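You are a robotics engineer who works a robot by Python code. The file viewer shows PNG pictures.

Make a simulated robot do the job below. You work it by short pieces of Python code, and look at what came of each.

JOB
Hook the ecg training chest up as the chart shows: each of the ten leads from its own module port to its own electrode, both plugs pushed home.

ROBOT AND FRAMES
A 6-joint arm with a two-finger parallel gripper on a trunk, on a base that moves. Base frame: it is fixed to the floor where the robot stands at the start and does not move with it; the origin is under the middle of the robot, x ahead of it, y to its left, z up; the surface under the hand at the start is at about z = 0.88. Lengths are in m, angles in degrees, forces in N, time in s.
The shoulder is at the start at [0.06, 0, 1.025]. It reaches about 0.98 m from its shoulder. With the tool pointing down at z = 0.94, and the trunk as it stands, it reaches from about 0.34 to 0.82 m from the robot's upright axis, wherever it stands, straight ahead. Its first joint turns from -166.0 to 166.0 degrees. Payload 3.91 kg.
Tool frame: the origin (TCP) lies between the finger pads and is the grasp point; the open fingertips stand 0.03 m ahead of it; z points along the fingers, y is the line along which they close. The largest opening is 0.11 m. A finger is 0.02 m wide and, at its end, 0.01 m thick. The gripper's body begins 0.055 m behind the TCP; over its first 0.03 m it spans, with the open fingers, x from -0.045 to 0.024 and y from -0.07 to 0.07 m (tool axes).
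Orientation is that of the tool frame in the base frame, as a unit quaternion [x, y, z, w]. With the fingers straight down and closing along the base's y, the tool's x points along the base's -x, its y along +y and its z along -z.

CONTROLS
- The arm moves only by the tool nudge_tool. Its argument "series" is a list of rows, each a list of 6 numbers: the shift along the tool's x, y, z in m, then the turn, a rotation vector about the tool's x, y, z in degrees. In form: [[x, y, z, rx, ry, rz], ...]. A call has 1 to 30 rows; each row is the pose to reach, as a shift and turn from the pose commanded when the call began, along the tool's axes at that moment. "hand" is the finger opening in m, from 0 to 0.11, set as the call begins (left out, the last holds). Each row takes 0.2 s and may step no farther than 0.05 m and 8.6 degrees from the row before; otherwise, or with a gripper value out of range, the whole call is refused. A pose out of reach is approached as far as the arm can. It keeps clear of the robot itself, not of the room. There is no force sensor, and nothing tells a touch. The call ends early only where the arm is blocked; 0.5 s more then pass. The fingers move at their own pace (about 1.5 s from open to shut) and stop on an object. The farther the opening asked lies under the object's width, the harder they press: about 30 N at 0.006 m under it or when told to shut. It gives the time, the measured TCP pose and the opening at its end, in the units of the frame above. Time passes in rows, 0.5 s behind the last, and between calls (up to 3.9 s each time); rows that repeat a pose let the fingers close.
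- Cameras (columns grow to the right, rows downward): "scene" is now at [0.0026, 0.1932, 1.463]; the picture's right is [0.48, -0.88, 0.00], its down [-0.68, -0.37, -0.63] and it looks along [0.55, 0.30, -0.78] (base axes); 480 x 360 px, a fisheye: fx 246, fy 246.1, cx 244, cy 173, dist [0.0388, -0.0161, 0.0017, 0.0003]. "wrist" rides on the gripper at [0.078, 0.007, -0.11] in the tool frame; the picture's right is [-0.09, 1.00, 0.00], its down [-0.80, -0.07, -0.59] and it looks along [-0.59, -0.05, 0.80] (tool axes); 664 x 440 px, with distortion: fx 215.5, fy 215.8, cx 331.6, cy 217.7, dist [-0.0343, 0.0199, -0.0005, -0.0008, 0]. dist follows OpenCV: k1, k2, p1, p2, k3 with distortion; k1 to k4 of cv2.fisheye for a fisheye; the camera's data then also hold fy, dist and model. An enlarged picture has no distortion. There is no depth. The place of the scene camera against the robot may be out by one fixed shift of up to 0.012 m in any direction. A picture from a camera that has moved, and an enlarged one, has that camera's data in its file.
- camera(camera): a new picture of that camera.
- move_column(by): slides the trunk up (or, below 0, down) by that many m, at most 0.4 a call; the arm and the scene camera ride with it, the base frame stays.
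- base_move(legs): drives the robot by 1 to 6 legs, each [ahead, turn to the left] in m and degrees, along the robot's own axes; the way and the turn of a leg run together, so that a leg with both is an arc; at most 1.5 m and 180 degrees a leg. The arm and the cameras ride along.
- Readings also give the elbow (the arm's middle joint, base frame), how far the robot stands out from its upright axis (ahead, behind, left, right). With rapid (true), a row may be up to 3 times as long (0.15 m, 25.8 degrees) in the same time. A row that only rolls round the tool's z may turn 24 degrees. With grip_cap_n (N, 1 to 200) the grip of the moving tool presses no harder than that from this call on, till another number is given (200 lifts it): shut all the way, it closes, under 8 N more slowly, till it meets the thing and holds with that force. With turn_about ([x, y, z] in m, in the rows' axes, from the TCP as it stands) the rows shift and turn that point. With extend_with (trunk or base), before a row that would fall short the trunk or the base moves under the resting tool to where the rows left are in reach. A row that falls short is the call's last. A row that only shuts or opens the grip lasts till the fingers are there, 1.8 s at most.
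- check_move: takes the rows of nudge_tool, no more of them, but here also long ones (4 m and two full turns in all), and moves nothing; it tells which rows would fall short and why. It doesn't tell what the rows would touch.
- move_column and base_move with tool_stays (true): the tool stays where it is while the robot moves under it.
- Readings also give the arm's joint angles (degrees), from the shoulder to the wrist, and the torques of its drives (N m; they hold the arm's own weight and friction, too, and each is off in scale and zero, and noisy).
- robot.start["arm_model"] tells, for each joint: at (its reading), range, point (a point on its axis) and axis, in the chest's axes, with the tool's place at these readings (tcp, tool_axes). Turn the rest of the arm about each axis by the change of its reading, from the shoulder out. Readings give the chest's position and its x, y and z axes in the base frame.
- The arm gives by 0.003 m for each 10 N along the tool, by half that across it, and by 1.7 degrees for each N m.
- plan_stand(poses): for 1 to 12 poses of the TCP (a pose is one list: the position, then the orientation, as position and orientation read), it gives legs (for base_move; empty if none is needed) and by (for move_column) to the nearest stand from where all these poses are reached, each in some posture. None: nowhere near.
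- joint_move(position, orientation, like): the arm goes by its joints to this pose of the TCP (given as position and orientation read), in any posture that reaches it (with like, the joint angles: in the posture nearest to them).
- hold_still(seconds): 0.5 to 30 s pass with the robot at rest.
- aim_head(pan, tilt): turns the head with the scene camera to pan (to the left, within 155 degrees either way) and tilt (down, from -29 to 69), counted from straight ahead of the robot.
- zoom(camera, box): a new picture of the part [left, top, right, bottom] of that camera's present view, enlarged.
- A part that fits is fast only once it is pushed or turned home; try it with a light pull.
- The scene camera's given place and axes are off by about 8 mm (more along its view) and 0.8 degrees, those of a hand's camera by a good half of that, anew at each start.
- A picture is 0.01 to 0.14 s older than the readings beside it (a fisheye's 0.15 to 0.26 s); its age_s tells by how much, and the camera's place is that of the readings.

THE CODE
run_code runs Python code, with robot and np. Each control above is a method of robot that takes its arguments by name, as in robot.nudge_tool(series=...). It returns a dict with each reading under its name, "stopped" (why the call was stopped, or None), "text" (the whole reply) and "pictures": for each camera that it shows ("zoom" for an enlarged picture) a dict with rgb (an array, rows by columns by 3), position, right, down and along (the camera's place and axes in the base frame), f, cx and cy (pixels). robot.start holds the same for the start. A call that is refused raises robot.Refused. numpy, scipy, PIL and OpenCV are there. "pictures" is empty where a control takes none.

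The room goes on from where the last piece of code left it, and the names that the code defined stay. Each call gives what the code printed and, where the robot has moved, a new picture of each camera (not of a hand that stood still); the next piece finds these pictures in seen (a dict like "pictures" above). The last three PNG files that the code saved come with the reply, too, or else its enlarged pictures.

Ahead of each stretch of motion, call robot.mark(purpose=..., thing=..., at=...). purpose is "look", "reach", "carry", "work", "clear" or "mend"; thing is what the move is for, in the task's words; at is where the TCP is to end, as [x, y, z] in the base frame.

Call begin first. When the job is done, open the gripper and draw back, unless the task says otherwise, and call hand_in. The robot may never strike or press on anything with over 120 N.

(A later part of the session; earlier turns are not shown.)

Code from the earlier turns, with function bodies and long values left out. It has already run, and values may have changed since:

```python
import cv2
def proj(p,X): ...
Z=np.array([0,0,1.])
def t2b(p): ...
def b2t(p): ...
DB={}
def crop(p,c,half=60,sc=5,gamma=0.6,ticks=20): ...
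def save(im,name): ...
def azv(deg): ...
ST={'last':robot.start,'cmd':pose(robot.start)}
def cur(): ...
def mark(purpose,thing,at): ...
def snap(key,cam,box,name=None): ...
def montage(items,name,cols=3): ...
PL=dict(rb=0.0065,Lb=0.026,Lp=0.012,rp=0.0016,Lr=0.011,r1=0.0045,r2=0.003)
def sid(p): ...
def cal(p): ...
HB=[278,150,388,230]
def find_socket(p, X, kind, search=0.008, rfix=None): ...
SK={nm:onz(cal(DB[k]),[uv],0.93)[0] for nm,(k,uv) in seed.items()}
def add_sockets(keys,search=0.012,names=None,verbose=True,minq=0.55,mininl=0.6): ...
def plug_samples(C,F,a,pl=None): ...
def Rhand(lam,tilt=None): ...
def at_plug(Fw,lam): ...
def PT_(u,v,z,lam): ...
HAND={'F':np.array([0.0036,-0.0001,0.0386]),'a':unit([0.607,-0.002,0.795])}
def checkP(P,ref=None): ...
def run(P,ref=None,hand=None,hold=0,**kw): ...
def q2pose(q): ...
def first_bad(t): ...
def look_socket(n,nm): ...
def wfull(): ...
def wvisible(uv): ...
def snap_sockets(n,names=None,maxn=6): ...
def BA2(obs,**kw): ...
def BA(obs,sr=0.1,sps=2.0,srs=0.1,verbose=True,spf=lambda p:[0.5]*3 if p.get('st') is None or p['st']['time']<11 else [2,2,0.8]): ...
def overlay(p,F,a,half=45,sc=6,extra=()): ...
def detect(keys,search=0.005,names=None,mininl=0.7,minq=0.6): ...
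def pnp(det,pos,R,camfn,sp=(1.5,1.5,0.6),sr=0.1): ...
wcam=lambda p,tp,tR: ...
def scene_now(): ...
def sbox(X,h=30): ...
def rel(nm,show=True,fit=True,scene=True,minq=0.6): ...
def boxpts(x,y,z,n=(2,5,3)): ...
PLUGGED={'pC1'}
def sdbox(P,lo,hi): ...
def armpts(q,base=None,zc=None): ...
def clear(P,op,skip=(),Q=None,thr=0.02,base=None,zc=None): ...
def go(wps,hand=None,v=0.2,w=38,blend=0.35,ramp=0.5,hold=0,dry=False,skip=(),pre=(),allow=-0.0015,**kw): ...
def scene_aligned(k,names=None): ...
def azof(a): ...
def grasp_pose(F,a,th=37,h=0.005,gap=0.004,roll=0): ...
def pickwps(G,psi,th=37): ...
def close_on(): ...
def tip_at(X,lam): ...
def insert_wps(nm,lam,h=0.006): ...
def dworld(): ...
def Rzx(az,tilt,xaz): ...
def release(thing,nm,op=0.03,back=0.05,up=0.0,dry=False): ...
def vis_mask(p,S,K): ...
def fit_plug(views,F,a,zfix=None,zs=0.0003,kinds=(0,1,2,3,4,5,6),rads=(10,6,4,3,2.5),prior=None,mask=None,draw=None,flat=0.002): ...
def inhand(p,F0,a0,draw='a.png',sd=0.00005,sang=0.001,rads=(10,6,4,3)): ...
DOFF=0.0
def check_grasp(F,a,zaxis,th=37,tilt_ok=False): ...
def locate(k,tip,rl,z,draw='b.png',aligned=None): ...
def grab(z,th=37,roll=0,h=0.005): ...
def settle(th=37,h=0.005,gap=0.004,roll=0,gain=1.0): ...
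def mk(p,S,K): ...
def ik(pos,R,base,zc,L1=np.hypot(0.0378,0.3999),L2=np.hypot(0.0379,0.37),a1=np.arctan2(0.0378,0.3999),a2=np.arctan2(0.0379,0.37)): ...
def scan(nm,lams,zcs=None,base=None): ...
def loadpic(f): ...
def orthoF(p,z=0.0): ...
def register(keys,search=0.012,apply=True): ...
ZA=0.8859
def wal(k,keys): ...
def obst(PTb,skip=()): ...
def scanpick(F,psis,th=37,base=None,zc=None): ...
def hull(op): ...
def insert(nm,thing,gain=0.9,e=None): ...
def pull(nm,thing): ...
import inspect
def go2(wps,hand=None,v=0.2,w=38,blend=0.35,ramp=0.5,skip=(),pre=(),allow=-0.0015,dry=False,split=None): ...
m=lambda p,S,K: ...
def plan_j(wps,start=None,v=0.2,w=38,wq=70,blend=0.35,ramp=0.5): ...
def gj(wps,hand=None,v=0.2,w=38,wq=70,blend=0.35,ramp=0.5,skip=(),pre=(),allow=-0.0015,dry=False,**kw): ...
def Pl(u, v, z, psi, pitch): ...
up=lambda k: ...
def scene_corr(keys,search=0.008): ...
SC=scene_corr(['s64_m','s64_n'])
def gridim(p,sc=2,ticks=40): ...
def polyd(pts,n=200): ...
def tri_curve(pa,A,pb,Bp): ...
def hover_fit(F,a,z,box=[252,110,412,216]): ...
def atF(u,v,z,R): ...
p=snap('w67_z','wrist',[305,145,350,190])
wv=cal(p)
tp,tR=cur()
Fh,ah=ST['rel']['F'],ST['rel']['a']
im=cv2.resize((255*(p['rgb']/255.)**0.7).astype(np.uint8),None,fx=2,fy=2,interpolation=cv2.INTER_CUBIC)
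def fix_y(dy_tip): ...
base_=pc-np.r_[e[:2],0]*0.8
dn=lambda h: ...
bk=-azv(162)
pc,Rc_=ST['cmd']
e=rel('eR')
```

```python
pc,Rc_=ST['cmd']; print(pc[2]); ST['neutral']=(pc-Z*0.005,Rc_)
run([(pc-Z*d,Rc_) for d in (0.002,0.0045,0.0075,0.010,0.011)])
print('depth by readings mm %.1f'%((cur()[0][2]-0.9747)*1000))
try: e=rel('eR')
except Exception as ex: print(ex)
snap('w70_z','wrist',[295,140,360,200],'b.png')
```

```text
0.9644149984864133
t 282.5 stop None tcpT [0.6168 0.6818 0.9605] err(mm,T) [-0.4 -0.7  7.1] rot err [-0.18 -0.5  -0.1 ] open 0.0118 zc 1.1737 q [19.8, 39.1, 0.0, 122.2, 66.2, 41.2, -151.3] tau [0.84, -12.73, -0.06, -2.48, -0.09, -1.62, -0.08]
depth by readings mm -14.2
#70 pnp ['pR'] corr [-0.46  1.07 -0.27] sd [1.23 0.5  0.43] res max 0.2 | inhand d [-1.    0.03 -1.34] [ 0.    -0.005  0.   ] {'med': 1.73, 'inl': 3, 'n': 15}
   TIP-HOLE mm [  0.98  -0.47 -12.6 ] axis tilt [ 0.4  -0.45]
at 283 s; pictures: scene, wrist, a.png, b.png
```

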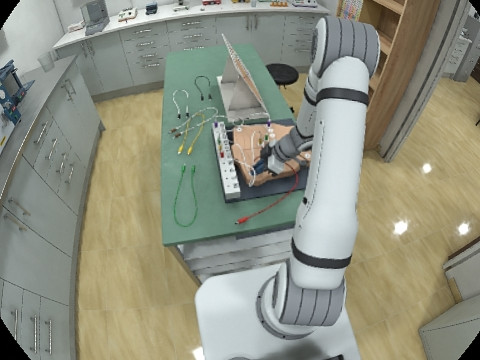

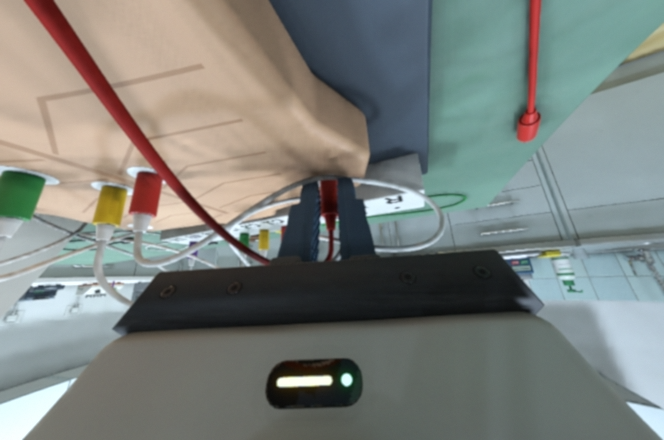

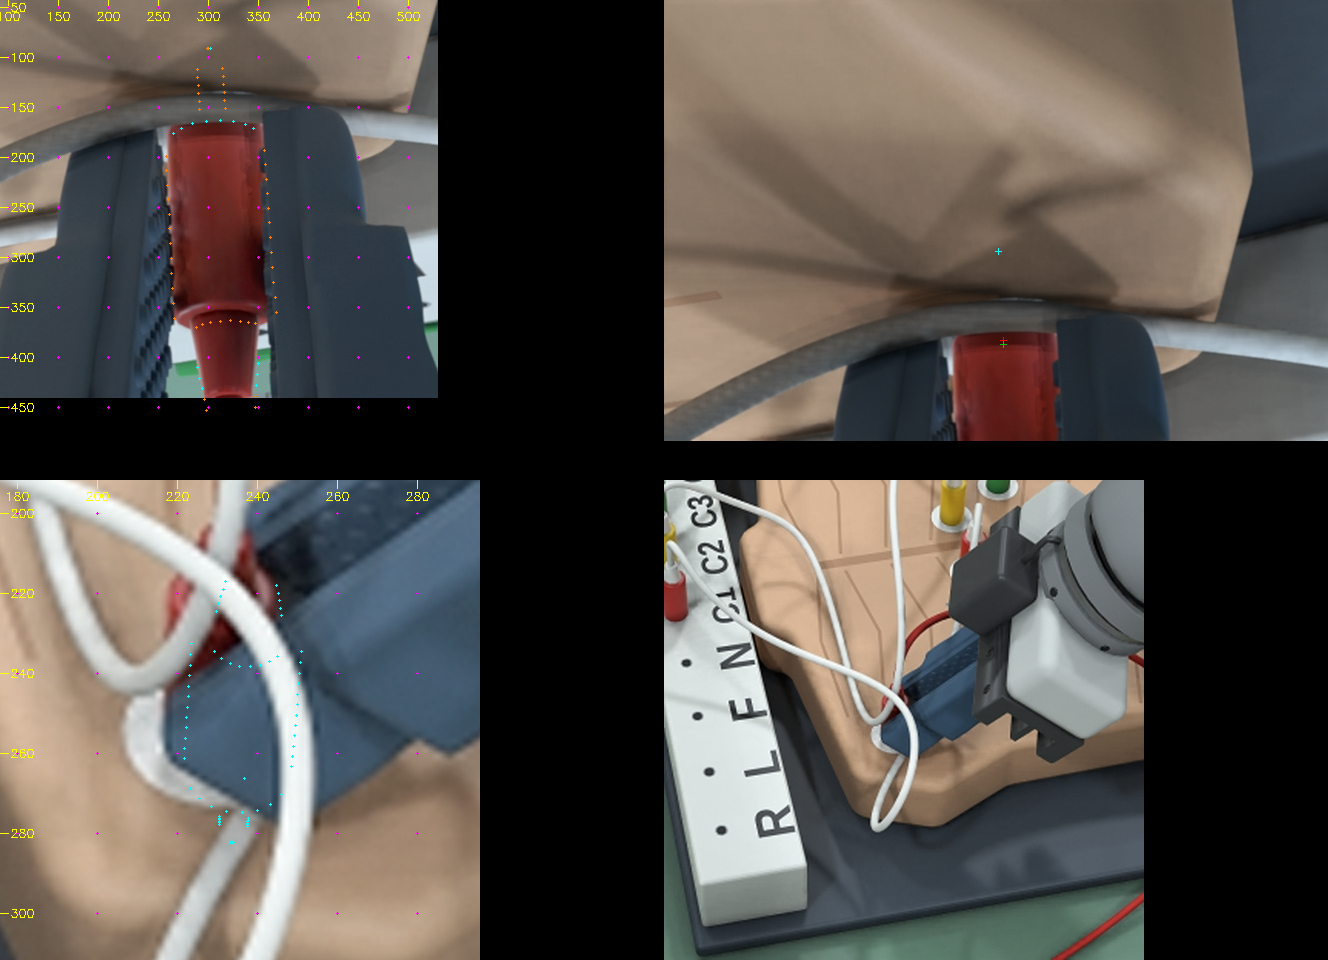

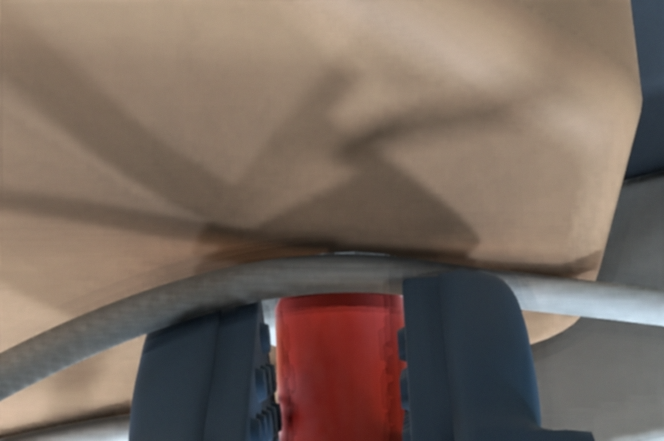

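```python
pn,Rc_=ST['neutral']
mark('work','R plug in electrode R: light pull',cur()[0])
run([(pn-Z*0.003,Rc_),(pn,Rc_),(pn+Z*0.0015,Rc_),(pn+Z*0.0021,Rc_)])
print('depth by readings mm %.1f'%((cur()[0][2]-0.9747)*1000))
p=snap('w71_z','wrist',[295,140,360,200]); g=lambda q:cv2.resize((255*(q['rgb'][200:400,200:500]/255.)**0.6).astype(np.uint8),None,fx=2,fy=2,interpolation=cv2.INTER_CUBIC)
snap('s71','scene',sbox(SK['eR']+Z*0.02,20))
montage([g(DB['w70_z']),g(p),DB['s71']['rgb']],'a.png',2)
```

```text
t 283.4 stop None tcpT [0.6177 0.6821 0.9611] err(mm,T) [ 0.6 -0.4 -0.4] rot err [ 0.06  0.18 -0.46] open 0.0118 zc 1.174 q [19.4, 38.5, 0.0, 122.5, 65.8, 40.5, -150.5] tau [-1.05, -22.14, -0.03, -4.38, 0.64, 1.26, -0.04]
depth by readings mm -13.6
at 283 s; pictures: scene, wrist, a.png
```

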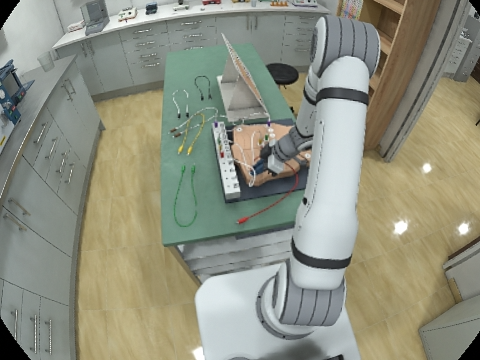

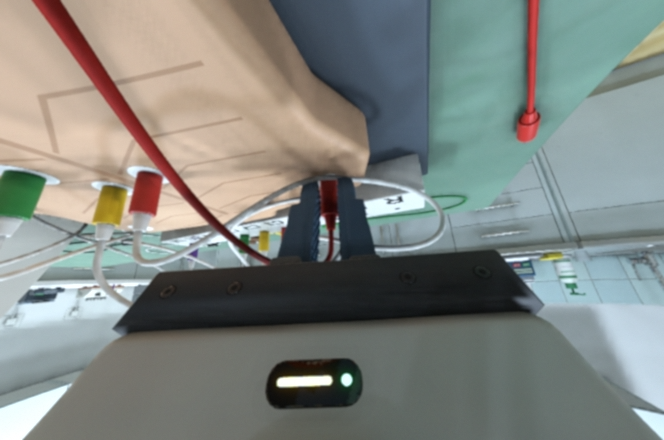

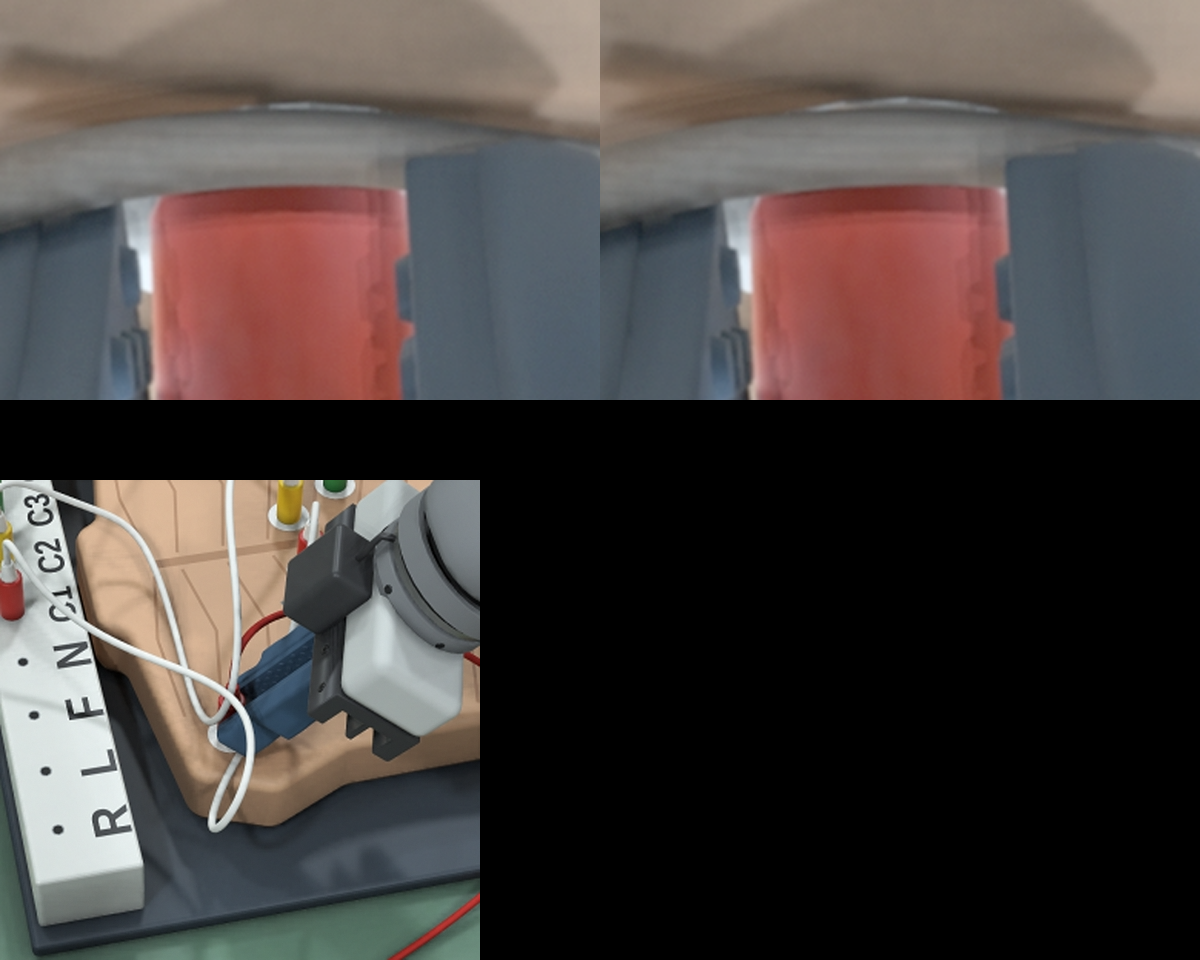

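```python
p=snap('w71_p','wrist',HB)
g=lambda k:crop(DB[k],(305,150),45,6,0.6,ticks=10)
montage([g('w63_p'),g('w62_p'),g('w67_p'),g('w70_p'),g('w71_p')],'a.png',3)
snap('s71_r','scene',sbox(t2b([0.69,0.825,0.886]),25),'b.png')
```

```text
at 283 s; pictures: a.png, b.png
```

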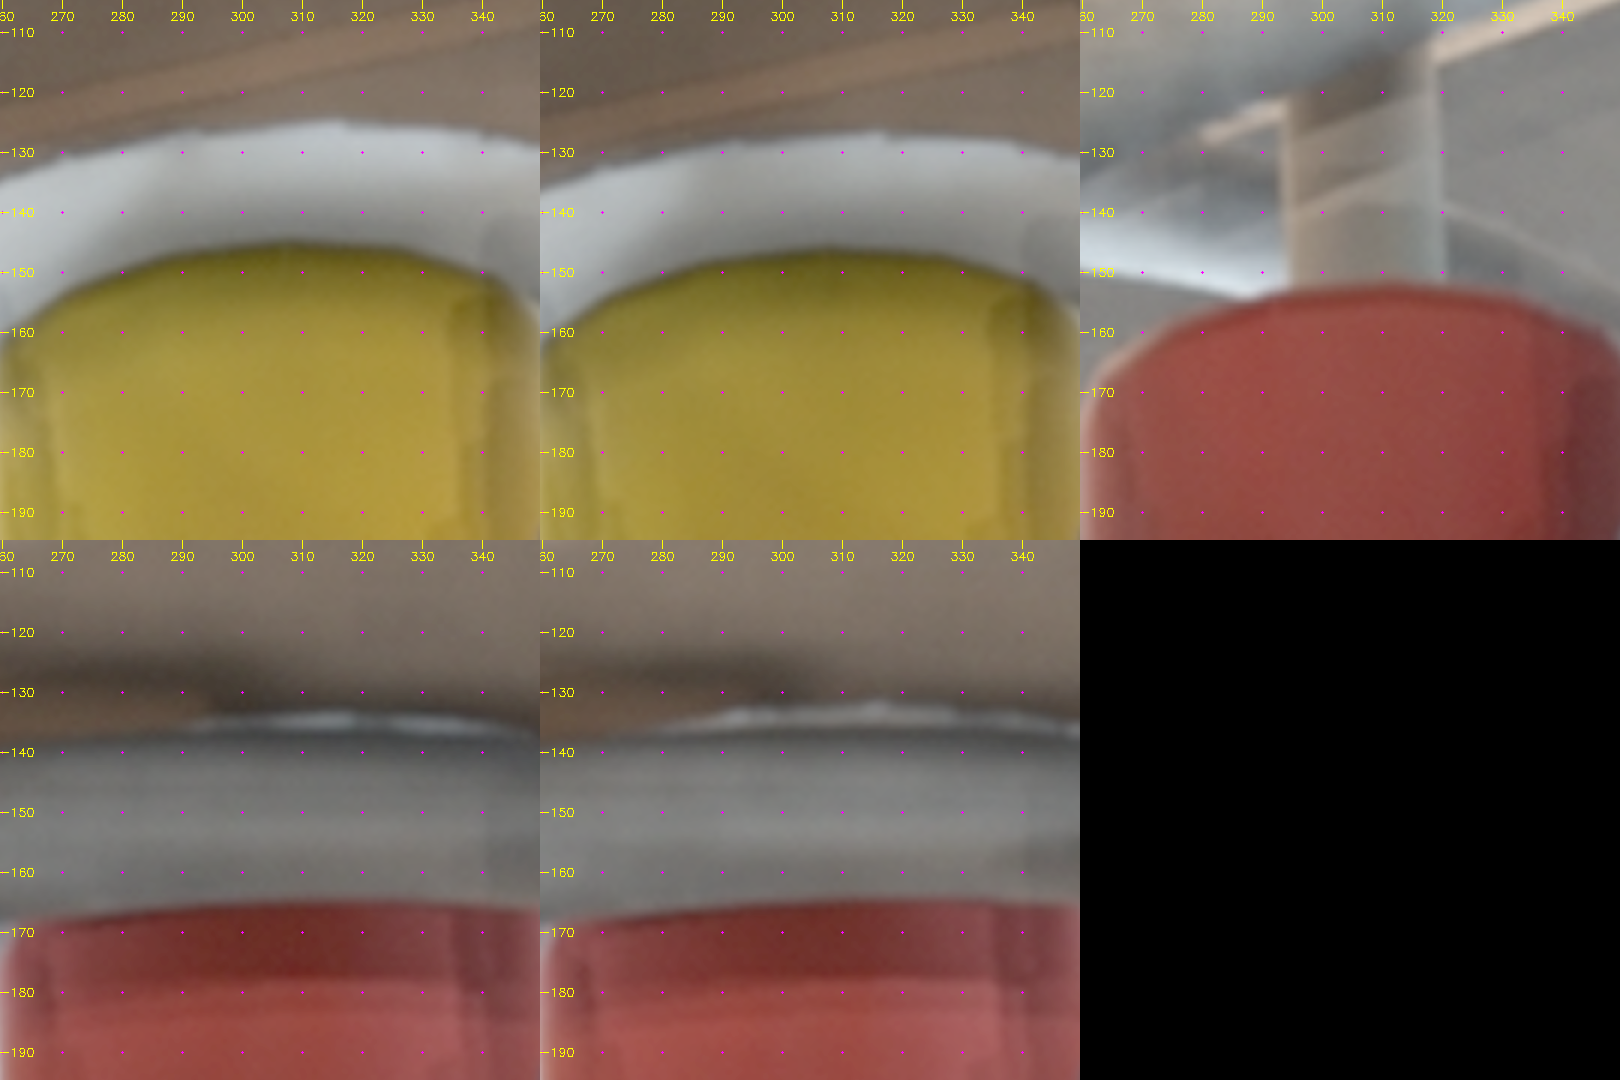

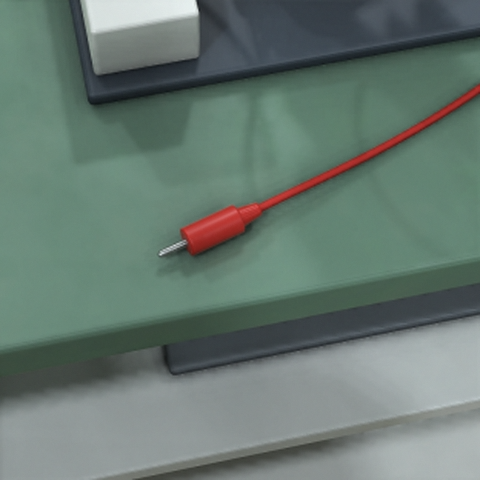

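```python
PLUGGED.add('eR'); ST.pop('dy',None)
release('R plug in electrode R','eR',op=0.019,back=0.065)
snap('s72_r','scene',sbox(t2b([0.69,0.825,0.886]),25)); snap('s72_w','scene',sbox(t2b([0.62,0.74,0.92]),60)); snap('w72','wrist',[280,110,380,190])
montage([DB['s72_r']['rgb'],DB['s72_w']['rgb'],DB['w72']['rgb']],'a.png',2)
```

```text
rows 7 ok True Dmax 0.442 end [  25.   32.  122.   55.   46. -143.] min [  20.   32.  122.   55.   41. -150.] max [  25.   39.  122.   65.   46. -143.] step 3.7
   near: finger-chest 1.6@0
t 285.3 stop None tcpT [0.5807 0.6935 1.0134] err(mm,T) [ 0.3 -1.2  1.8] rot err [-0.06 -0.16  0.26] open 0.0185 zc 1.1743 q [24.6, 31.9, 0.0, 122.1, 55.5, 46.2, -143.3] tau [0.61, -19.33, 0.08, -4.83, 0.37, 0.55, -0.08]
at 285 s; pictures: scene, wrist, a.png
```

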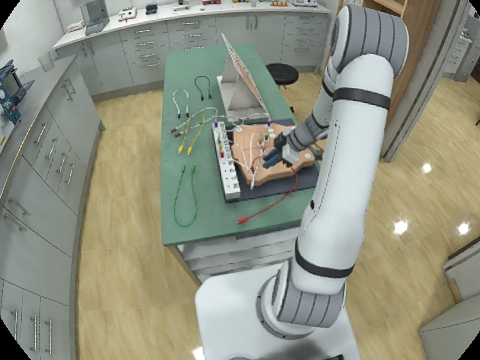

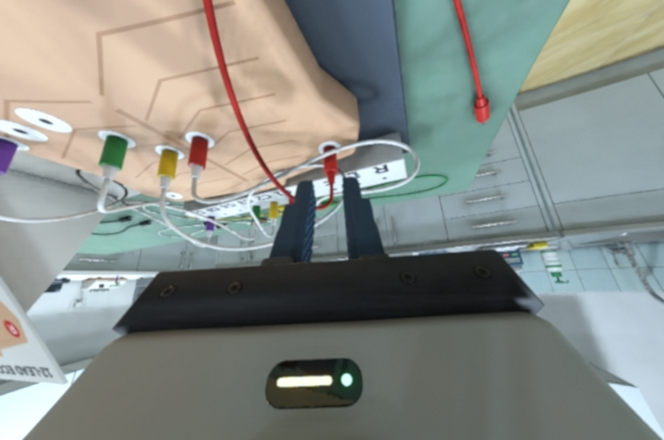

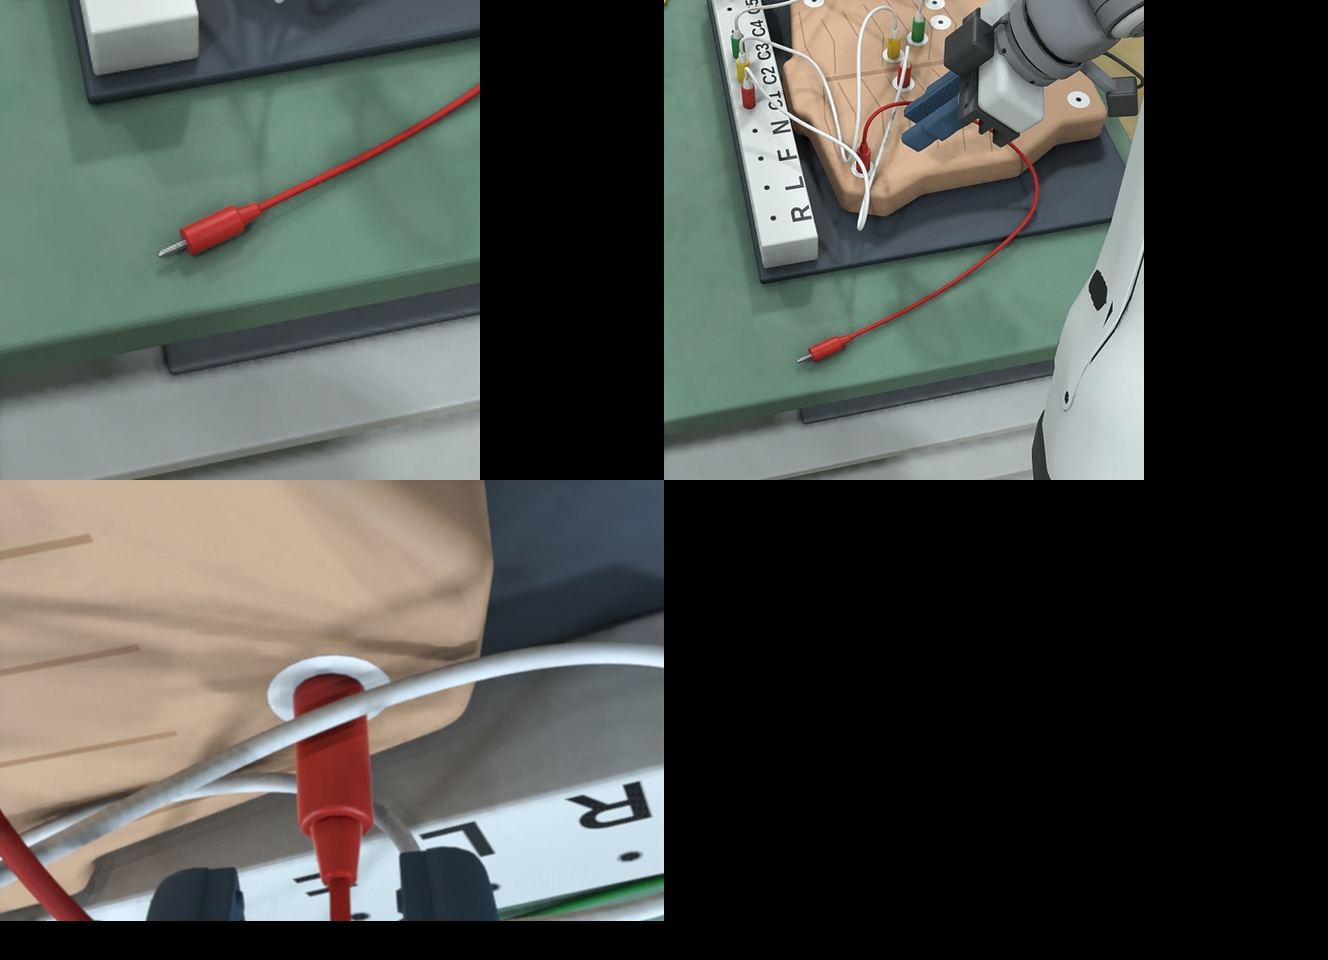

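```python
Ro,ao=locate('s72_r',(159,256),(260,208),ZA,aligned=SC('s72_r'),draw='b0.png')
Ro=Ro+t2b([0.0012,0.002,0])-t2b([0,0,0])
G=grasp_pose(Ro,ao,37); az=azof(ao)
w=[(t2b([0.585,0.735,1.05]),Rzx(-8,42,110)),(t2b([0.63,0.80,1.02]),Rzx(az-5,50,45)),(G[0]+Z*0.055,G[1]),(G[0]-Z*0.0002,G[1])]
mark('reach','R lead (red), second plug',G[0])
gj(w,hand=0.028)
check_grasp(Ro,ao,ZA,37)
```

```text
plug at [0.712  0.8303 0.8859] az 16.0 {'med': 0.26, 'inl': 56, 'n': 65}
rows 25 ok True Dmax 0.442 end [ 19.  51. 128.  54.  54.   1.] min [  19.   28.  122.   44.   46. -141.] max [ 27.  51. 131.  55.  61.   4.] step 8.1
   near: finger-table 1.0@24; block-table 19.2@24
t 290.7 stop None tcpT [0.6811 0.8244 0.9053] err(mm,T) [-0.7  1.1 -0.3] rot err [-0.02 -0.12 -0.05] open 0.0275 zc 1.1743 q [19.2, 50.6, 0.0, 129.1, 55.0, 53.3, 0.3] tau [1.24, -20.02, -0.08, -1.37, 0.0, 0.25, -0.11]
#71 plug [0.7119 0.8315 0.8861] az 15.9 {'med': 0.28, 'inl': 46, 'n': 51} z by size 0.8862
   offset from nominal grasp mm: along -1.1 down -0.6 side 1.7; yaw 0.1 corner above surface 0.8
at 291 s; pictures: scene, wrist, b0.png, a.png
```

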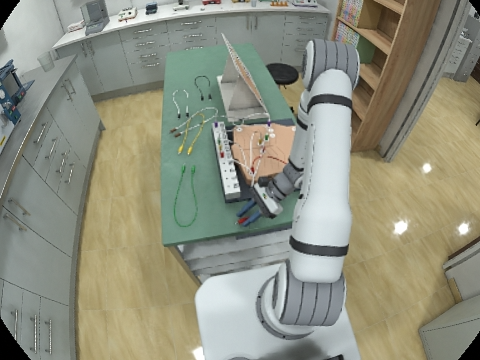

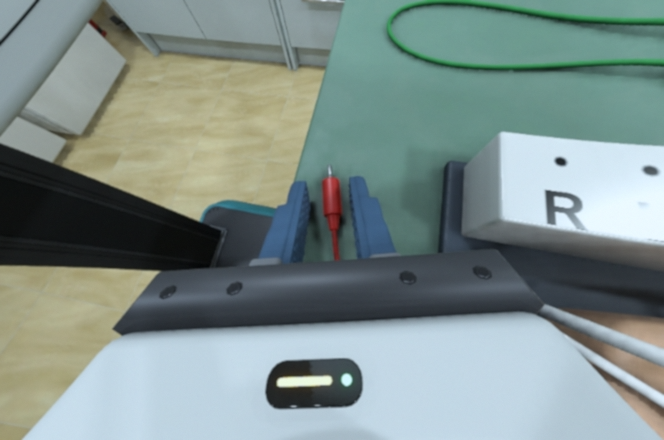

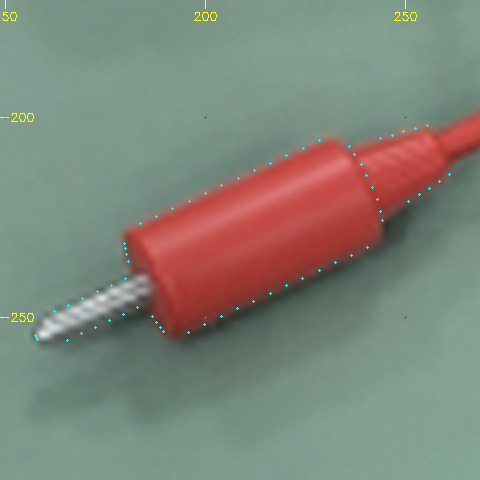

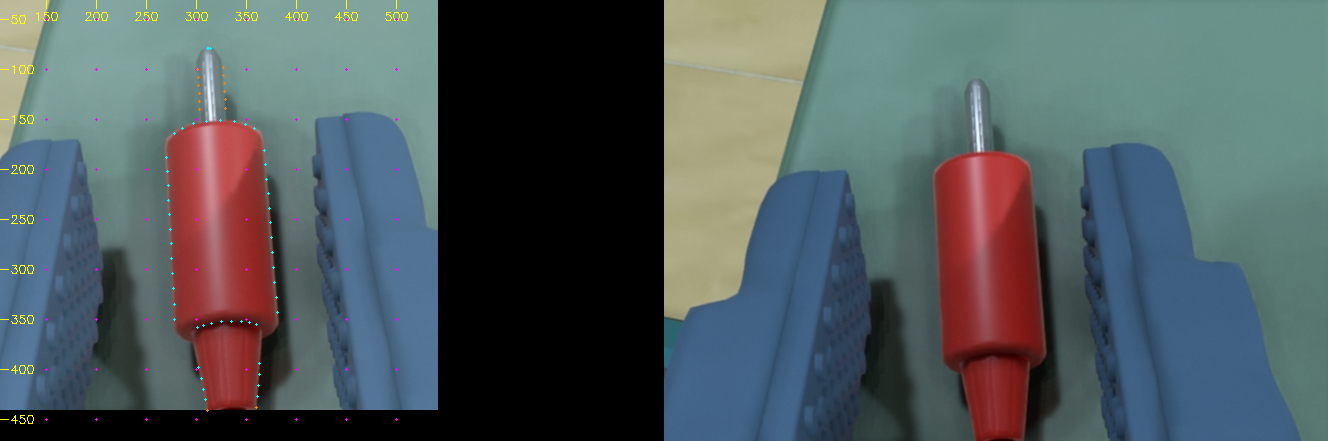

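```python
grab(ZA,37)
tp,tR=cur(); F0=b2t(tp+tR@HAND['F']); lam=5
w=[Pl(F0[0],F0[1],F0[2]+0.045,16,3),Pl(0.725,0.80,0.985,12,40),Pl(0.729,0.74,1.0,7,80)]+insert_wps('pR',lam)
mark('carry','R plug to port R',w[-1][0])
gj(w)
rel('pR')
```

```text
t 291.4 stop None tcpT [0.6807 0.8244 0.9053] err(mm,T) [-1.1  1.  -0.3] rot err [-0.02 -0.12 -0.05] open 0.0117 zc 1.1742 q [19.2, 50.6, 0.0, 129.0, 55.0, 53.3, 0.3] tau [0.18, -21.06, 0.01, -0.88, 0.14, 0.76, -0.06]
in hand [ 0.0038 -0.0001  0.0371] [ 0.6003 -0.0003  0.7998] {'med': 0.44, 'inl': 18, 'n': 21} along -0.8 down -0.6 finger low corner above face 3.3
rows 18 ok True Dmax 0.463 end [-28.  38. 118. -45.  51. 151.] min [-28.  18. 118. -45.  27.   2.] max [ 19.  49. 137.  54.  54. 151.] step 13.1
   near: finger-table 8.4@0
t 295.5 stop None tcpT [0.7417 0.7154 0.9826] err(mm,T) [-1.3 -2.   2. ] rot err [ 0.02 -0.24  0.29] open 0.0116 zc 1.1743 q [-28.2, 37.7, 0.0, 118.2, -45.3, 50.6, 150.9] tau [-0.14, -21.33, 0.08, -3.9, -0.08, 0.51, 0.01]
#73 pnp ['pR', 'pL', 'pF', 'pN', 'pC4'] corr [-0.4   1.11 -0.75] sd [0.2  0.11 0.14] res max 0.3 | inhand d [-0.04 -0.01 -0.05] [ 0.     0.001 -0.   ] {'med': 0.45, 'inl': 27, 'n': 37}
   TIP-HOLE mm [-1.54 -0.95  7.22] axis tilt [ 0.25 -0.  ]
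at 295 s; pictures: scene, wrist, c.png, a.png
```

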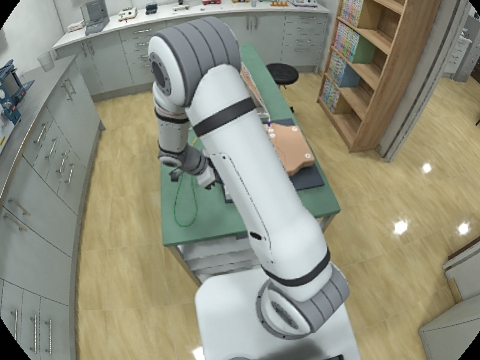

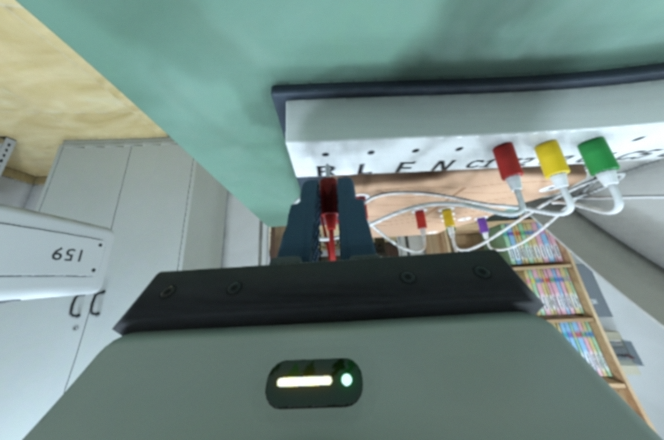

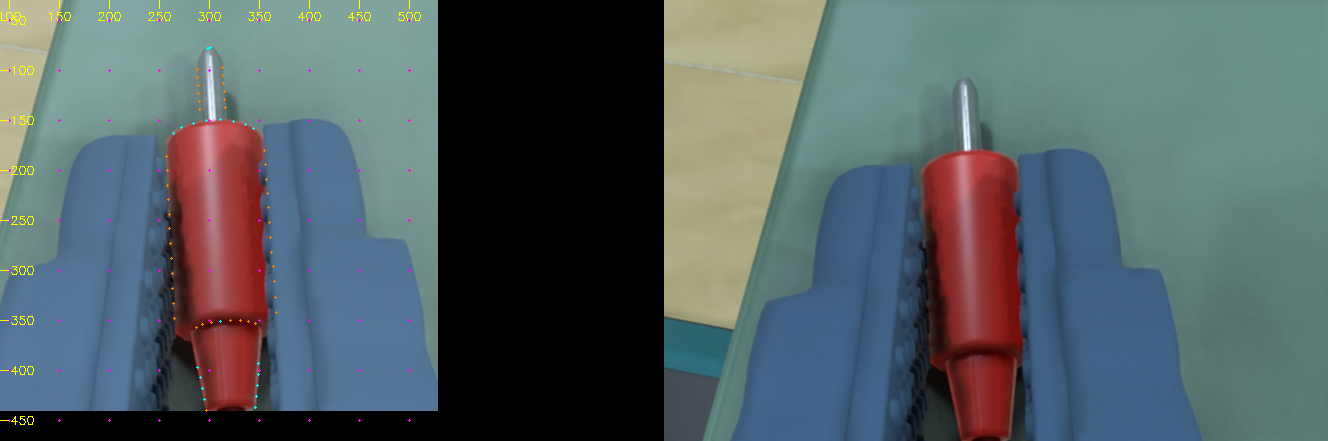

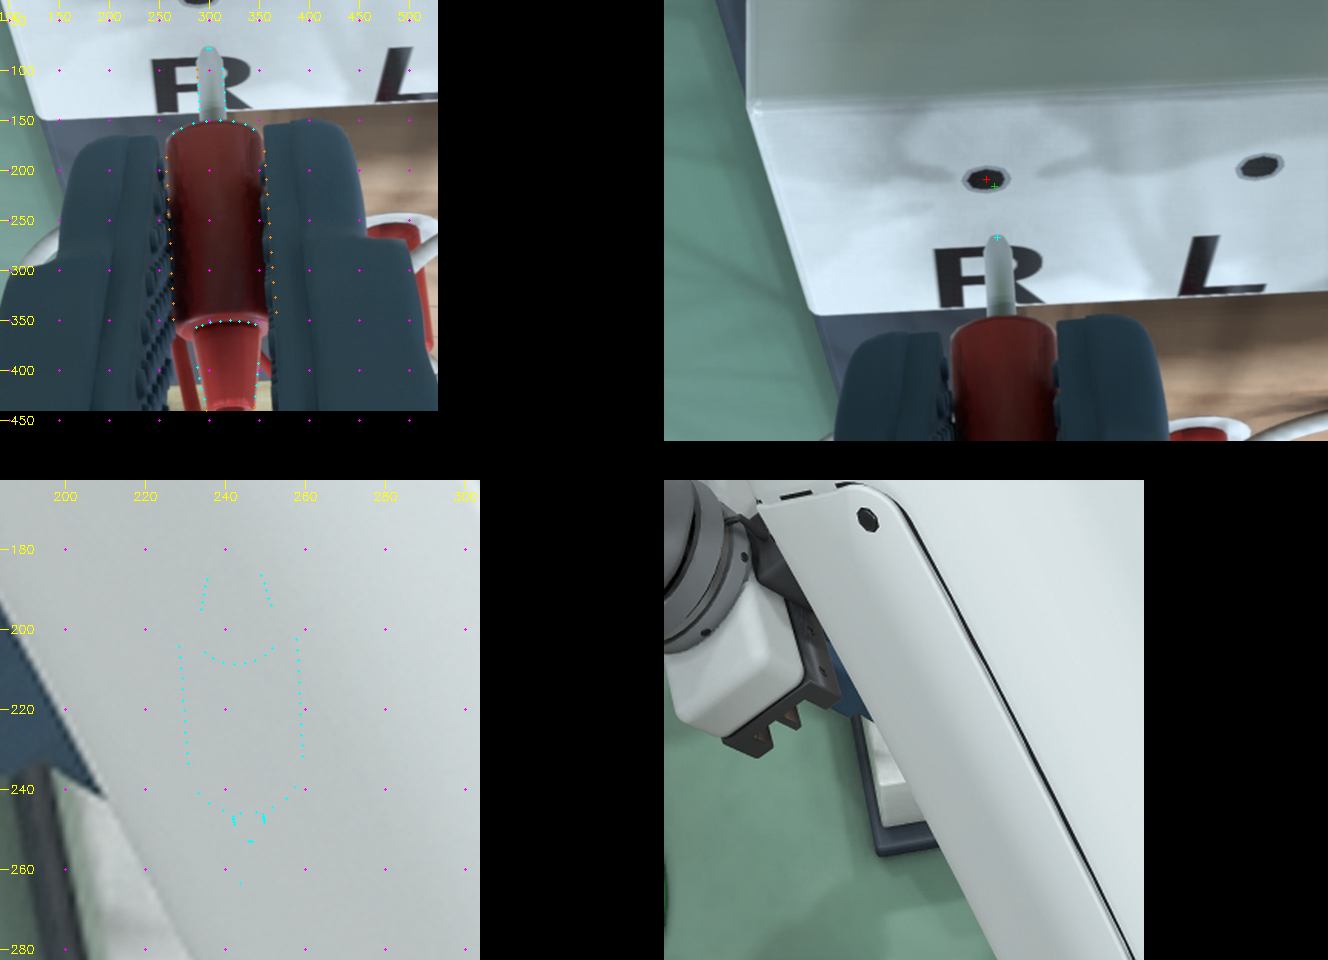

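```python
insert('pR','R plug in port R',gain=0.65)
```

```text
t 297.1 stop None tcpT [0.745  0.7177 0.9677] err(mm,T) [ 0.9 -0.4  1.3] rot err [-0.05  0.03  0.34] open 0.0116 zc 1.1743 q [-28.6, 39.4, 0.0, 118.0, -46.3, 49.7, 152.8] tau [-0.22, -19.9, 0.03, -3.07, 0.28, 0.18, -0.03]
   depth after first feed 7.7 mm
t 298.1 stop None tcpT [0.7444 0.7168 0.9606] err(mm,T) [ 0.4 -1.2  7.1] rot err [-0.21  0.42  0.41] open 0.0116 zc 1.1745 q [-28.8, 40.8, 0.0, 117.5, -46.9, 49.6, 153.8] tau [-1.08, -14.32, 0.06, -1.79, 1.07, -1.62, -0.03]
#74 pnp ['pL', 'pF', 'pN', 'pC4'] corr [-0.89  0.67 -0.21] sd [0.28 0.21 0.17] res max 0.6 | inhand d [ 0.01 -0.01  0.01] [ 0. -0. -0.] {'med': 0.47, 'inl': 22, 'n': 25}
   TIP-HOLE mm [  0.14  -0.13 -14.09] axis tilt [-0.42 -0.12]
   seated depth corrected -14.16
t 299.0 stop None tcpT [0.7438 0.7165 0.961 ] err(mm,T) [-0.2 -1.5 -0.4] rot err [ 0.06 -0.5   0.14] open 0.0116 zc 1.1751 q [-28.4, 40.3, 0.0, 117.9, -46.4, 48.9, 153.0] tau [1.21, -24.45, 0.05, -4.67, -0.52, 1.16, -0.06]
#75 pnp ['pL', 'pF', 'pN', 'pC4'] corr [-0.53  0.9  -0.01] sd [0.27 0.2  0.17] res max 0.3 | inhand d [-0.03 -0.01 -0.04] [ 0.    -0.001 -0.   ] {'med': 0.27, 'inl': 24, 'n': 25}
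   TIP-HOLE mm [  0.67   0.06 -13.75] axis tilt [0.5  0.19]
   PULL: rose 0.34 mm
Traceback (most recent call last):
  File "code137", line 1, in <module>
    insert('pR','R plug in port R',gain=0.65)
    ~~~~~~^^^^^^^^^^^^^^^^^^^^^^^^^^^^^^^^^^^
  File "code102", line 16, in insert
    pull(nm,thing)
    ~~~~^^^^^^^^^^
  File "code102", line 22, in pull
    if e2[2]-ST['seat'][1][2]>0.0003: raise Exception('came loose')
                                      ^^^^^^^^^^^^^^^^^^^^^^^^^^^^^
Exception: came loose
at 299 s; pictures: scene, wrist, a.png
```

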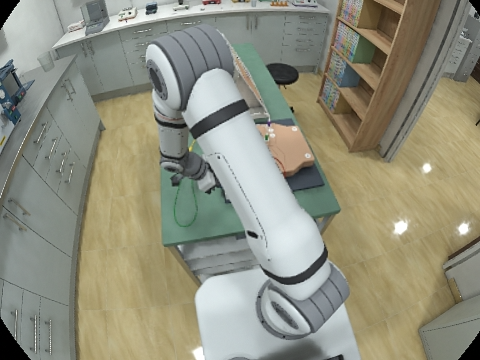

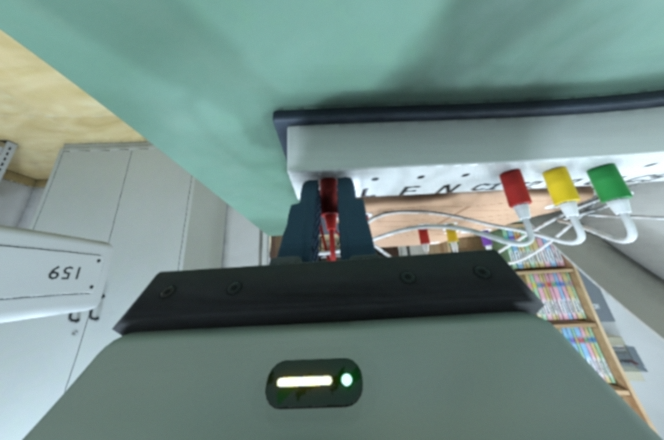

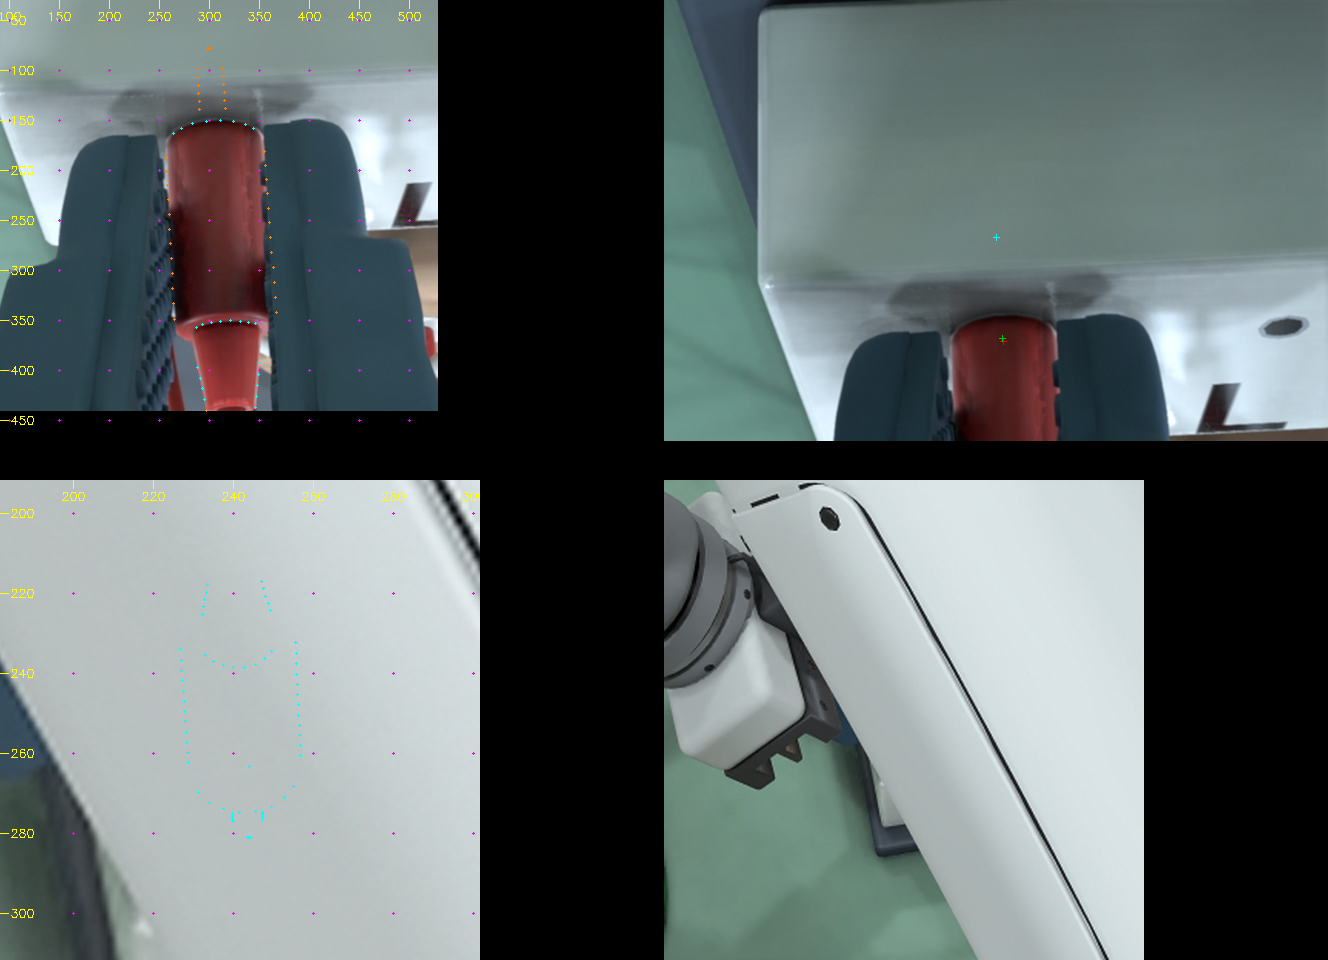

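```python
g=lambda k:crop(DB[k],(305,135),50,6,0.6,ticks=10)
g2=lambda k:crop(DB[k],(615,326),40,7,0.8,ticks=10)
montage([g('w74_p'),g('w75_p'),g2('w74_h'),g2('w75_h')],'a.png',2)
def dcor(e): return e[2]+0.58*(e@dworld())
def pull(nm,thing):
    pn,Rc_=ST['neutral']
    mark('work',thing+': light pull',cur()[0])
    run([(pn-Z*0.003,Rc_),(pn,Rc_),(pn+Z*0.0015,Rc_),(pn+Z*0.0019,Rc_)])
    e2=rel(nm); r=dcor(e2)-dcor(ST['seat'][1]); print('   PULL: rose %.2f mm (raw %.2f)'%(r*1000,(e2[2]-ST['seat'][1][2])*1000))
    if r>0.0003: raise Exception('came loose')
    PLUGGED.add(nm)
print(dcor(ST['rel']['e'])*1000,dcor(ST['seat'][1])*1000)
```

```text
-14.139219062959862 -14.165074361906713
at 299 s; pictures: a.png
```

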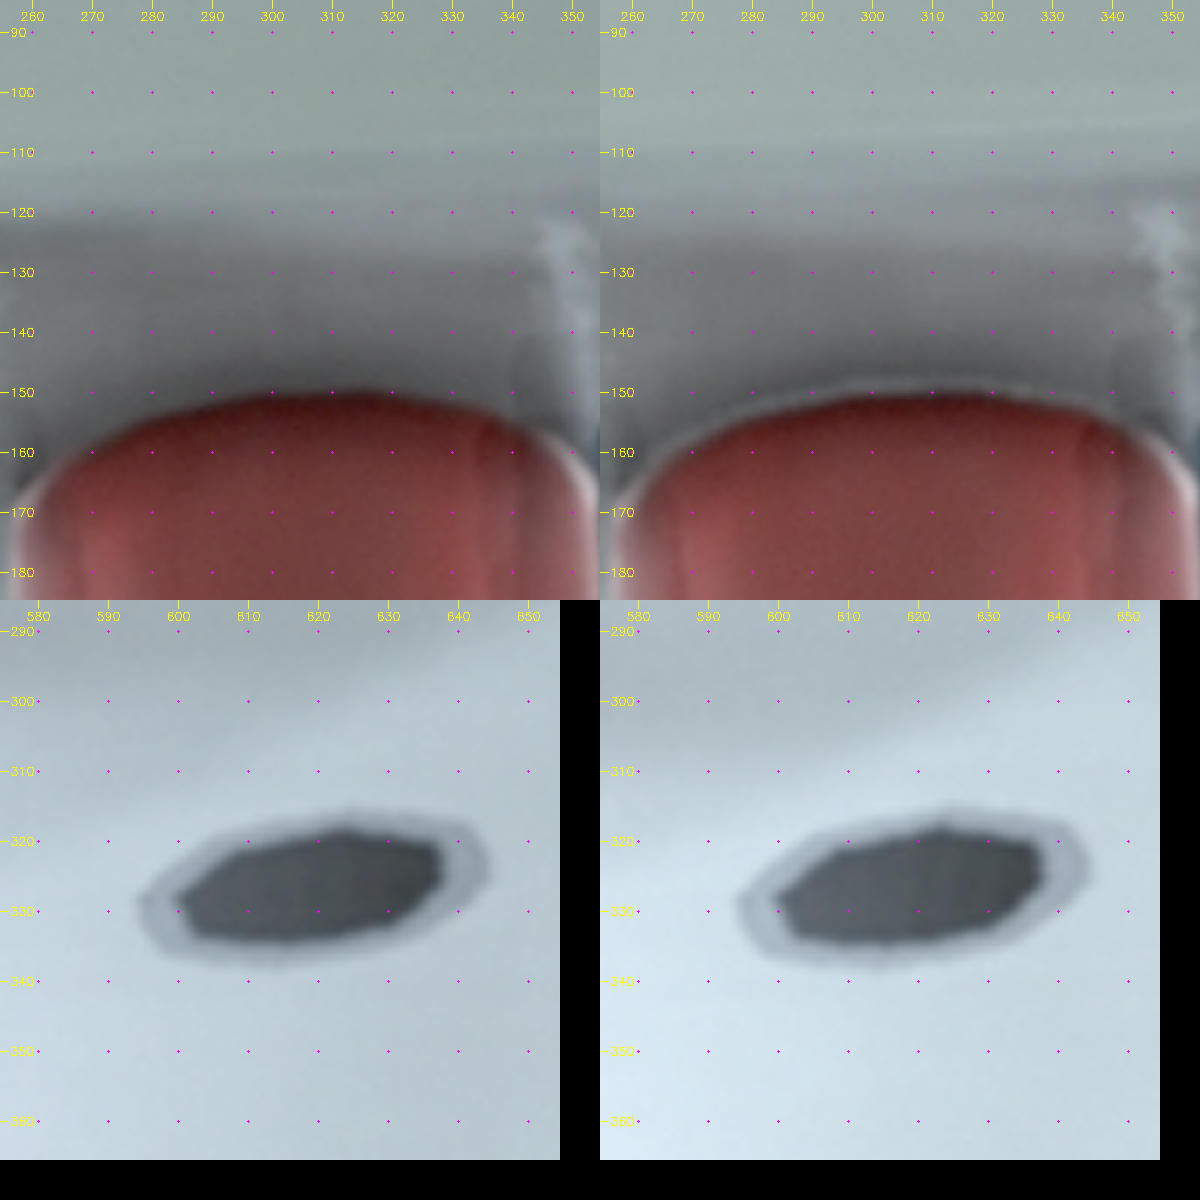

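```python
import re
ks=[k for k in DB if re.match(r'w\d+_p$',k) and b2t(DB[k]['tool'][0])[0]>0.70 and 0.955<DB[k]['tool'][0][2]<0.966]
ims=[]
for k in ks:
    im=crop(DB[k],(305,135),40,5,0.6,ticks=10); st=DB[k]['st']; cv2.putText(im,'%s z%.4f t6 %.1f'%(k,st['position'][2],st['joint torques'][5]),(40,390),0,0.6,(255,255,255),2); ims.append(im); print(k,b2t(st['position']),st['joint torques'])
montage(ims,'a.png',4)
```

```text
w13_p [0.7275 0.5583 0.9621] [1.42, -20.62, -0.01, -4.12, -0.39, -0.62, -0.07]
w14_p [0.7274 0.5581 0.962 ] [2.18, -16.35, 0.06, -2.71, -1.04, -1.41, -0.08]
w15_p [0.7276 0.5588 0.9624] [-0.1, -32.62, -0.06, -7.63, 1.22, 0.91, -0.05]
w26_p [0.7466 0.5257 0.9613] [-0.47, -23.72, 0.13, -4.27, 0.88, -0.56, -0.04]
w27_p [0.7464 0.5254 0.9614] [0.14, -34.28, 0.09, -7.28, 0.14, 1.47, 0.0]
w38_p [0.7446 0.4203 0.9608] [0.04, -22.13, 0.06, -4.72, 0.59, -1.3, -0.01]
w39_p [0.7444 0.4202 0.9609] [0.61, -33.43, -0.06, -7.41, -0.28, 0.6, -0.05]
w50_p [0.7469 0.5453 0.9638] [1.78, -22.18, -0.03, -3.67, 0.43, -0.54, -0.07]
w51_p [0.7465 0.5454 0.9633] [0.49, -33.0, -0.05, -6.81, -0.68, 1.59, -0.02]
w53_p [0.7468 0.5454 0.9624] [-0.02, -21.88, 0.07, -4.8, 0.48, -0.66, 0.0]
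w54_p [0.7464 0.5452 0.9626] [1.01, -30.91, 0.04, -6.96, -0.57, 0.71, -0.07]
w74_p [0.7444 0.7168 0.9606] [-1.08, -14.32, 0.06, -1.79, 1.07, -1.62, -0.03]
w75_p [0.7438 0.7165 0.961 ] [1.21, -24.45, 0.05, -4.67, -0.52, 1.16, -0.06]
at 299 s; pictures: a.png
```

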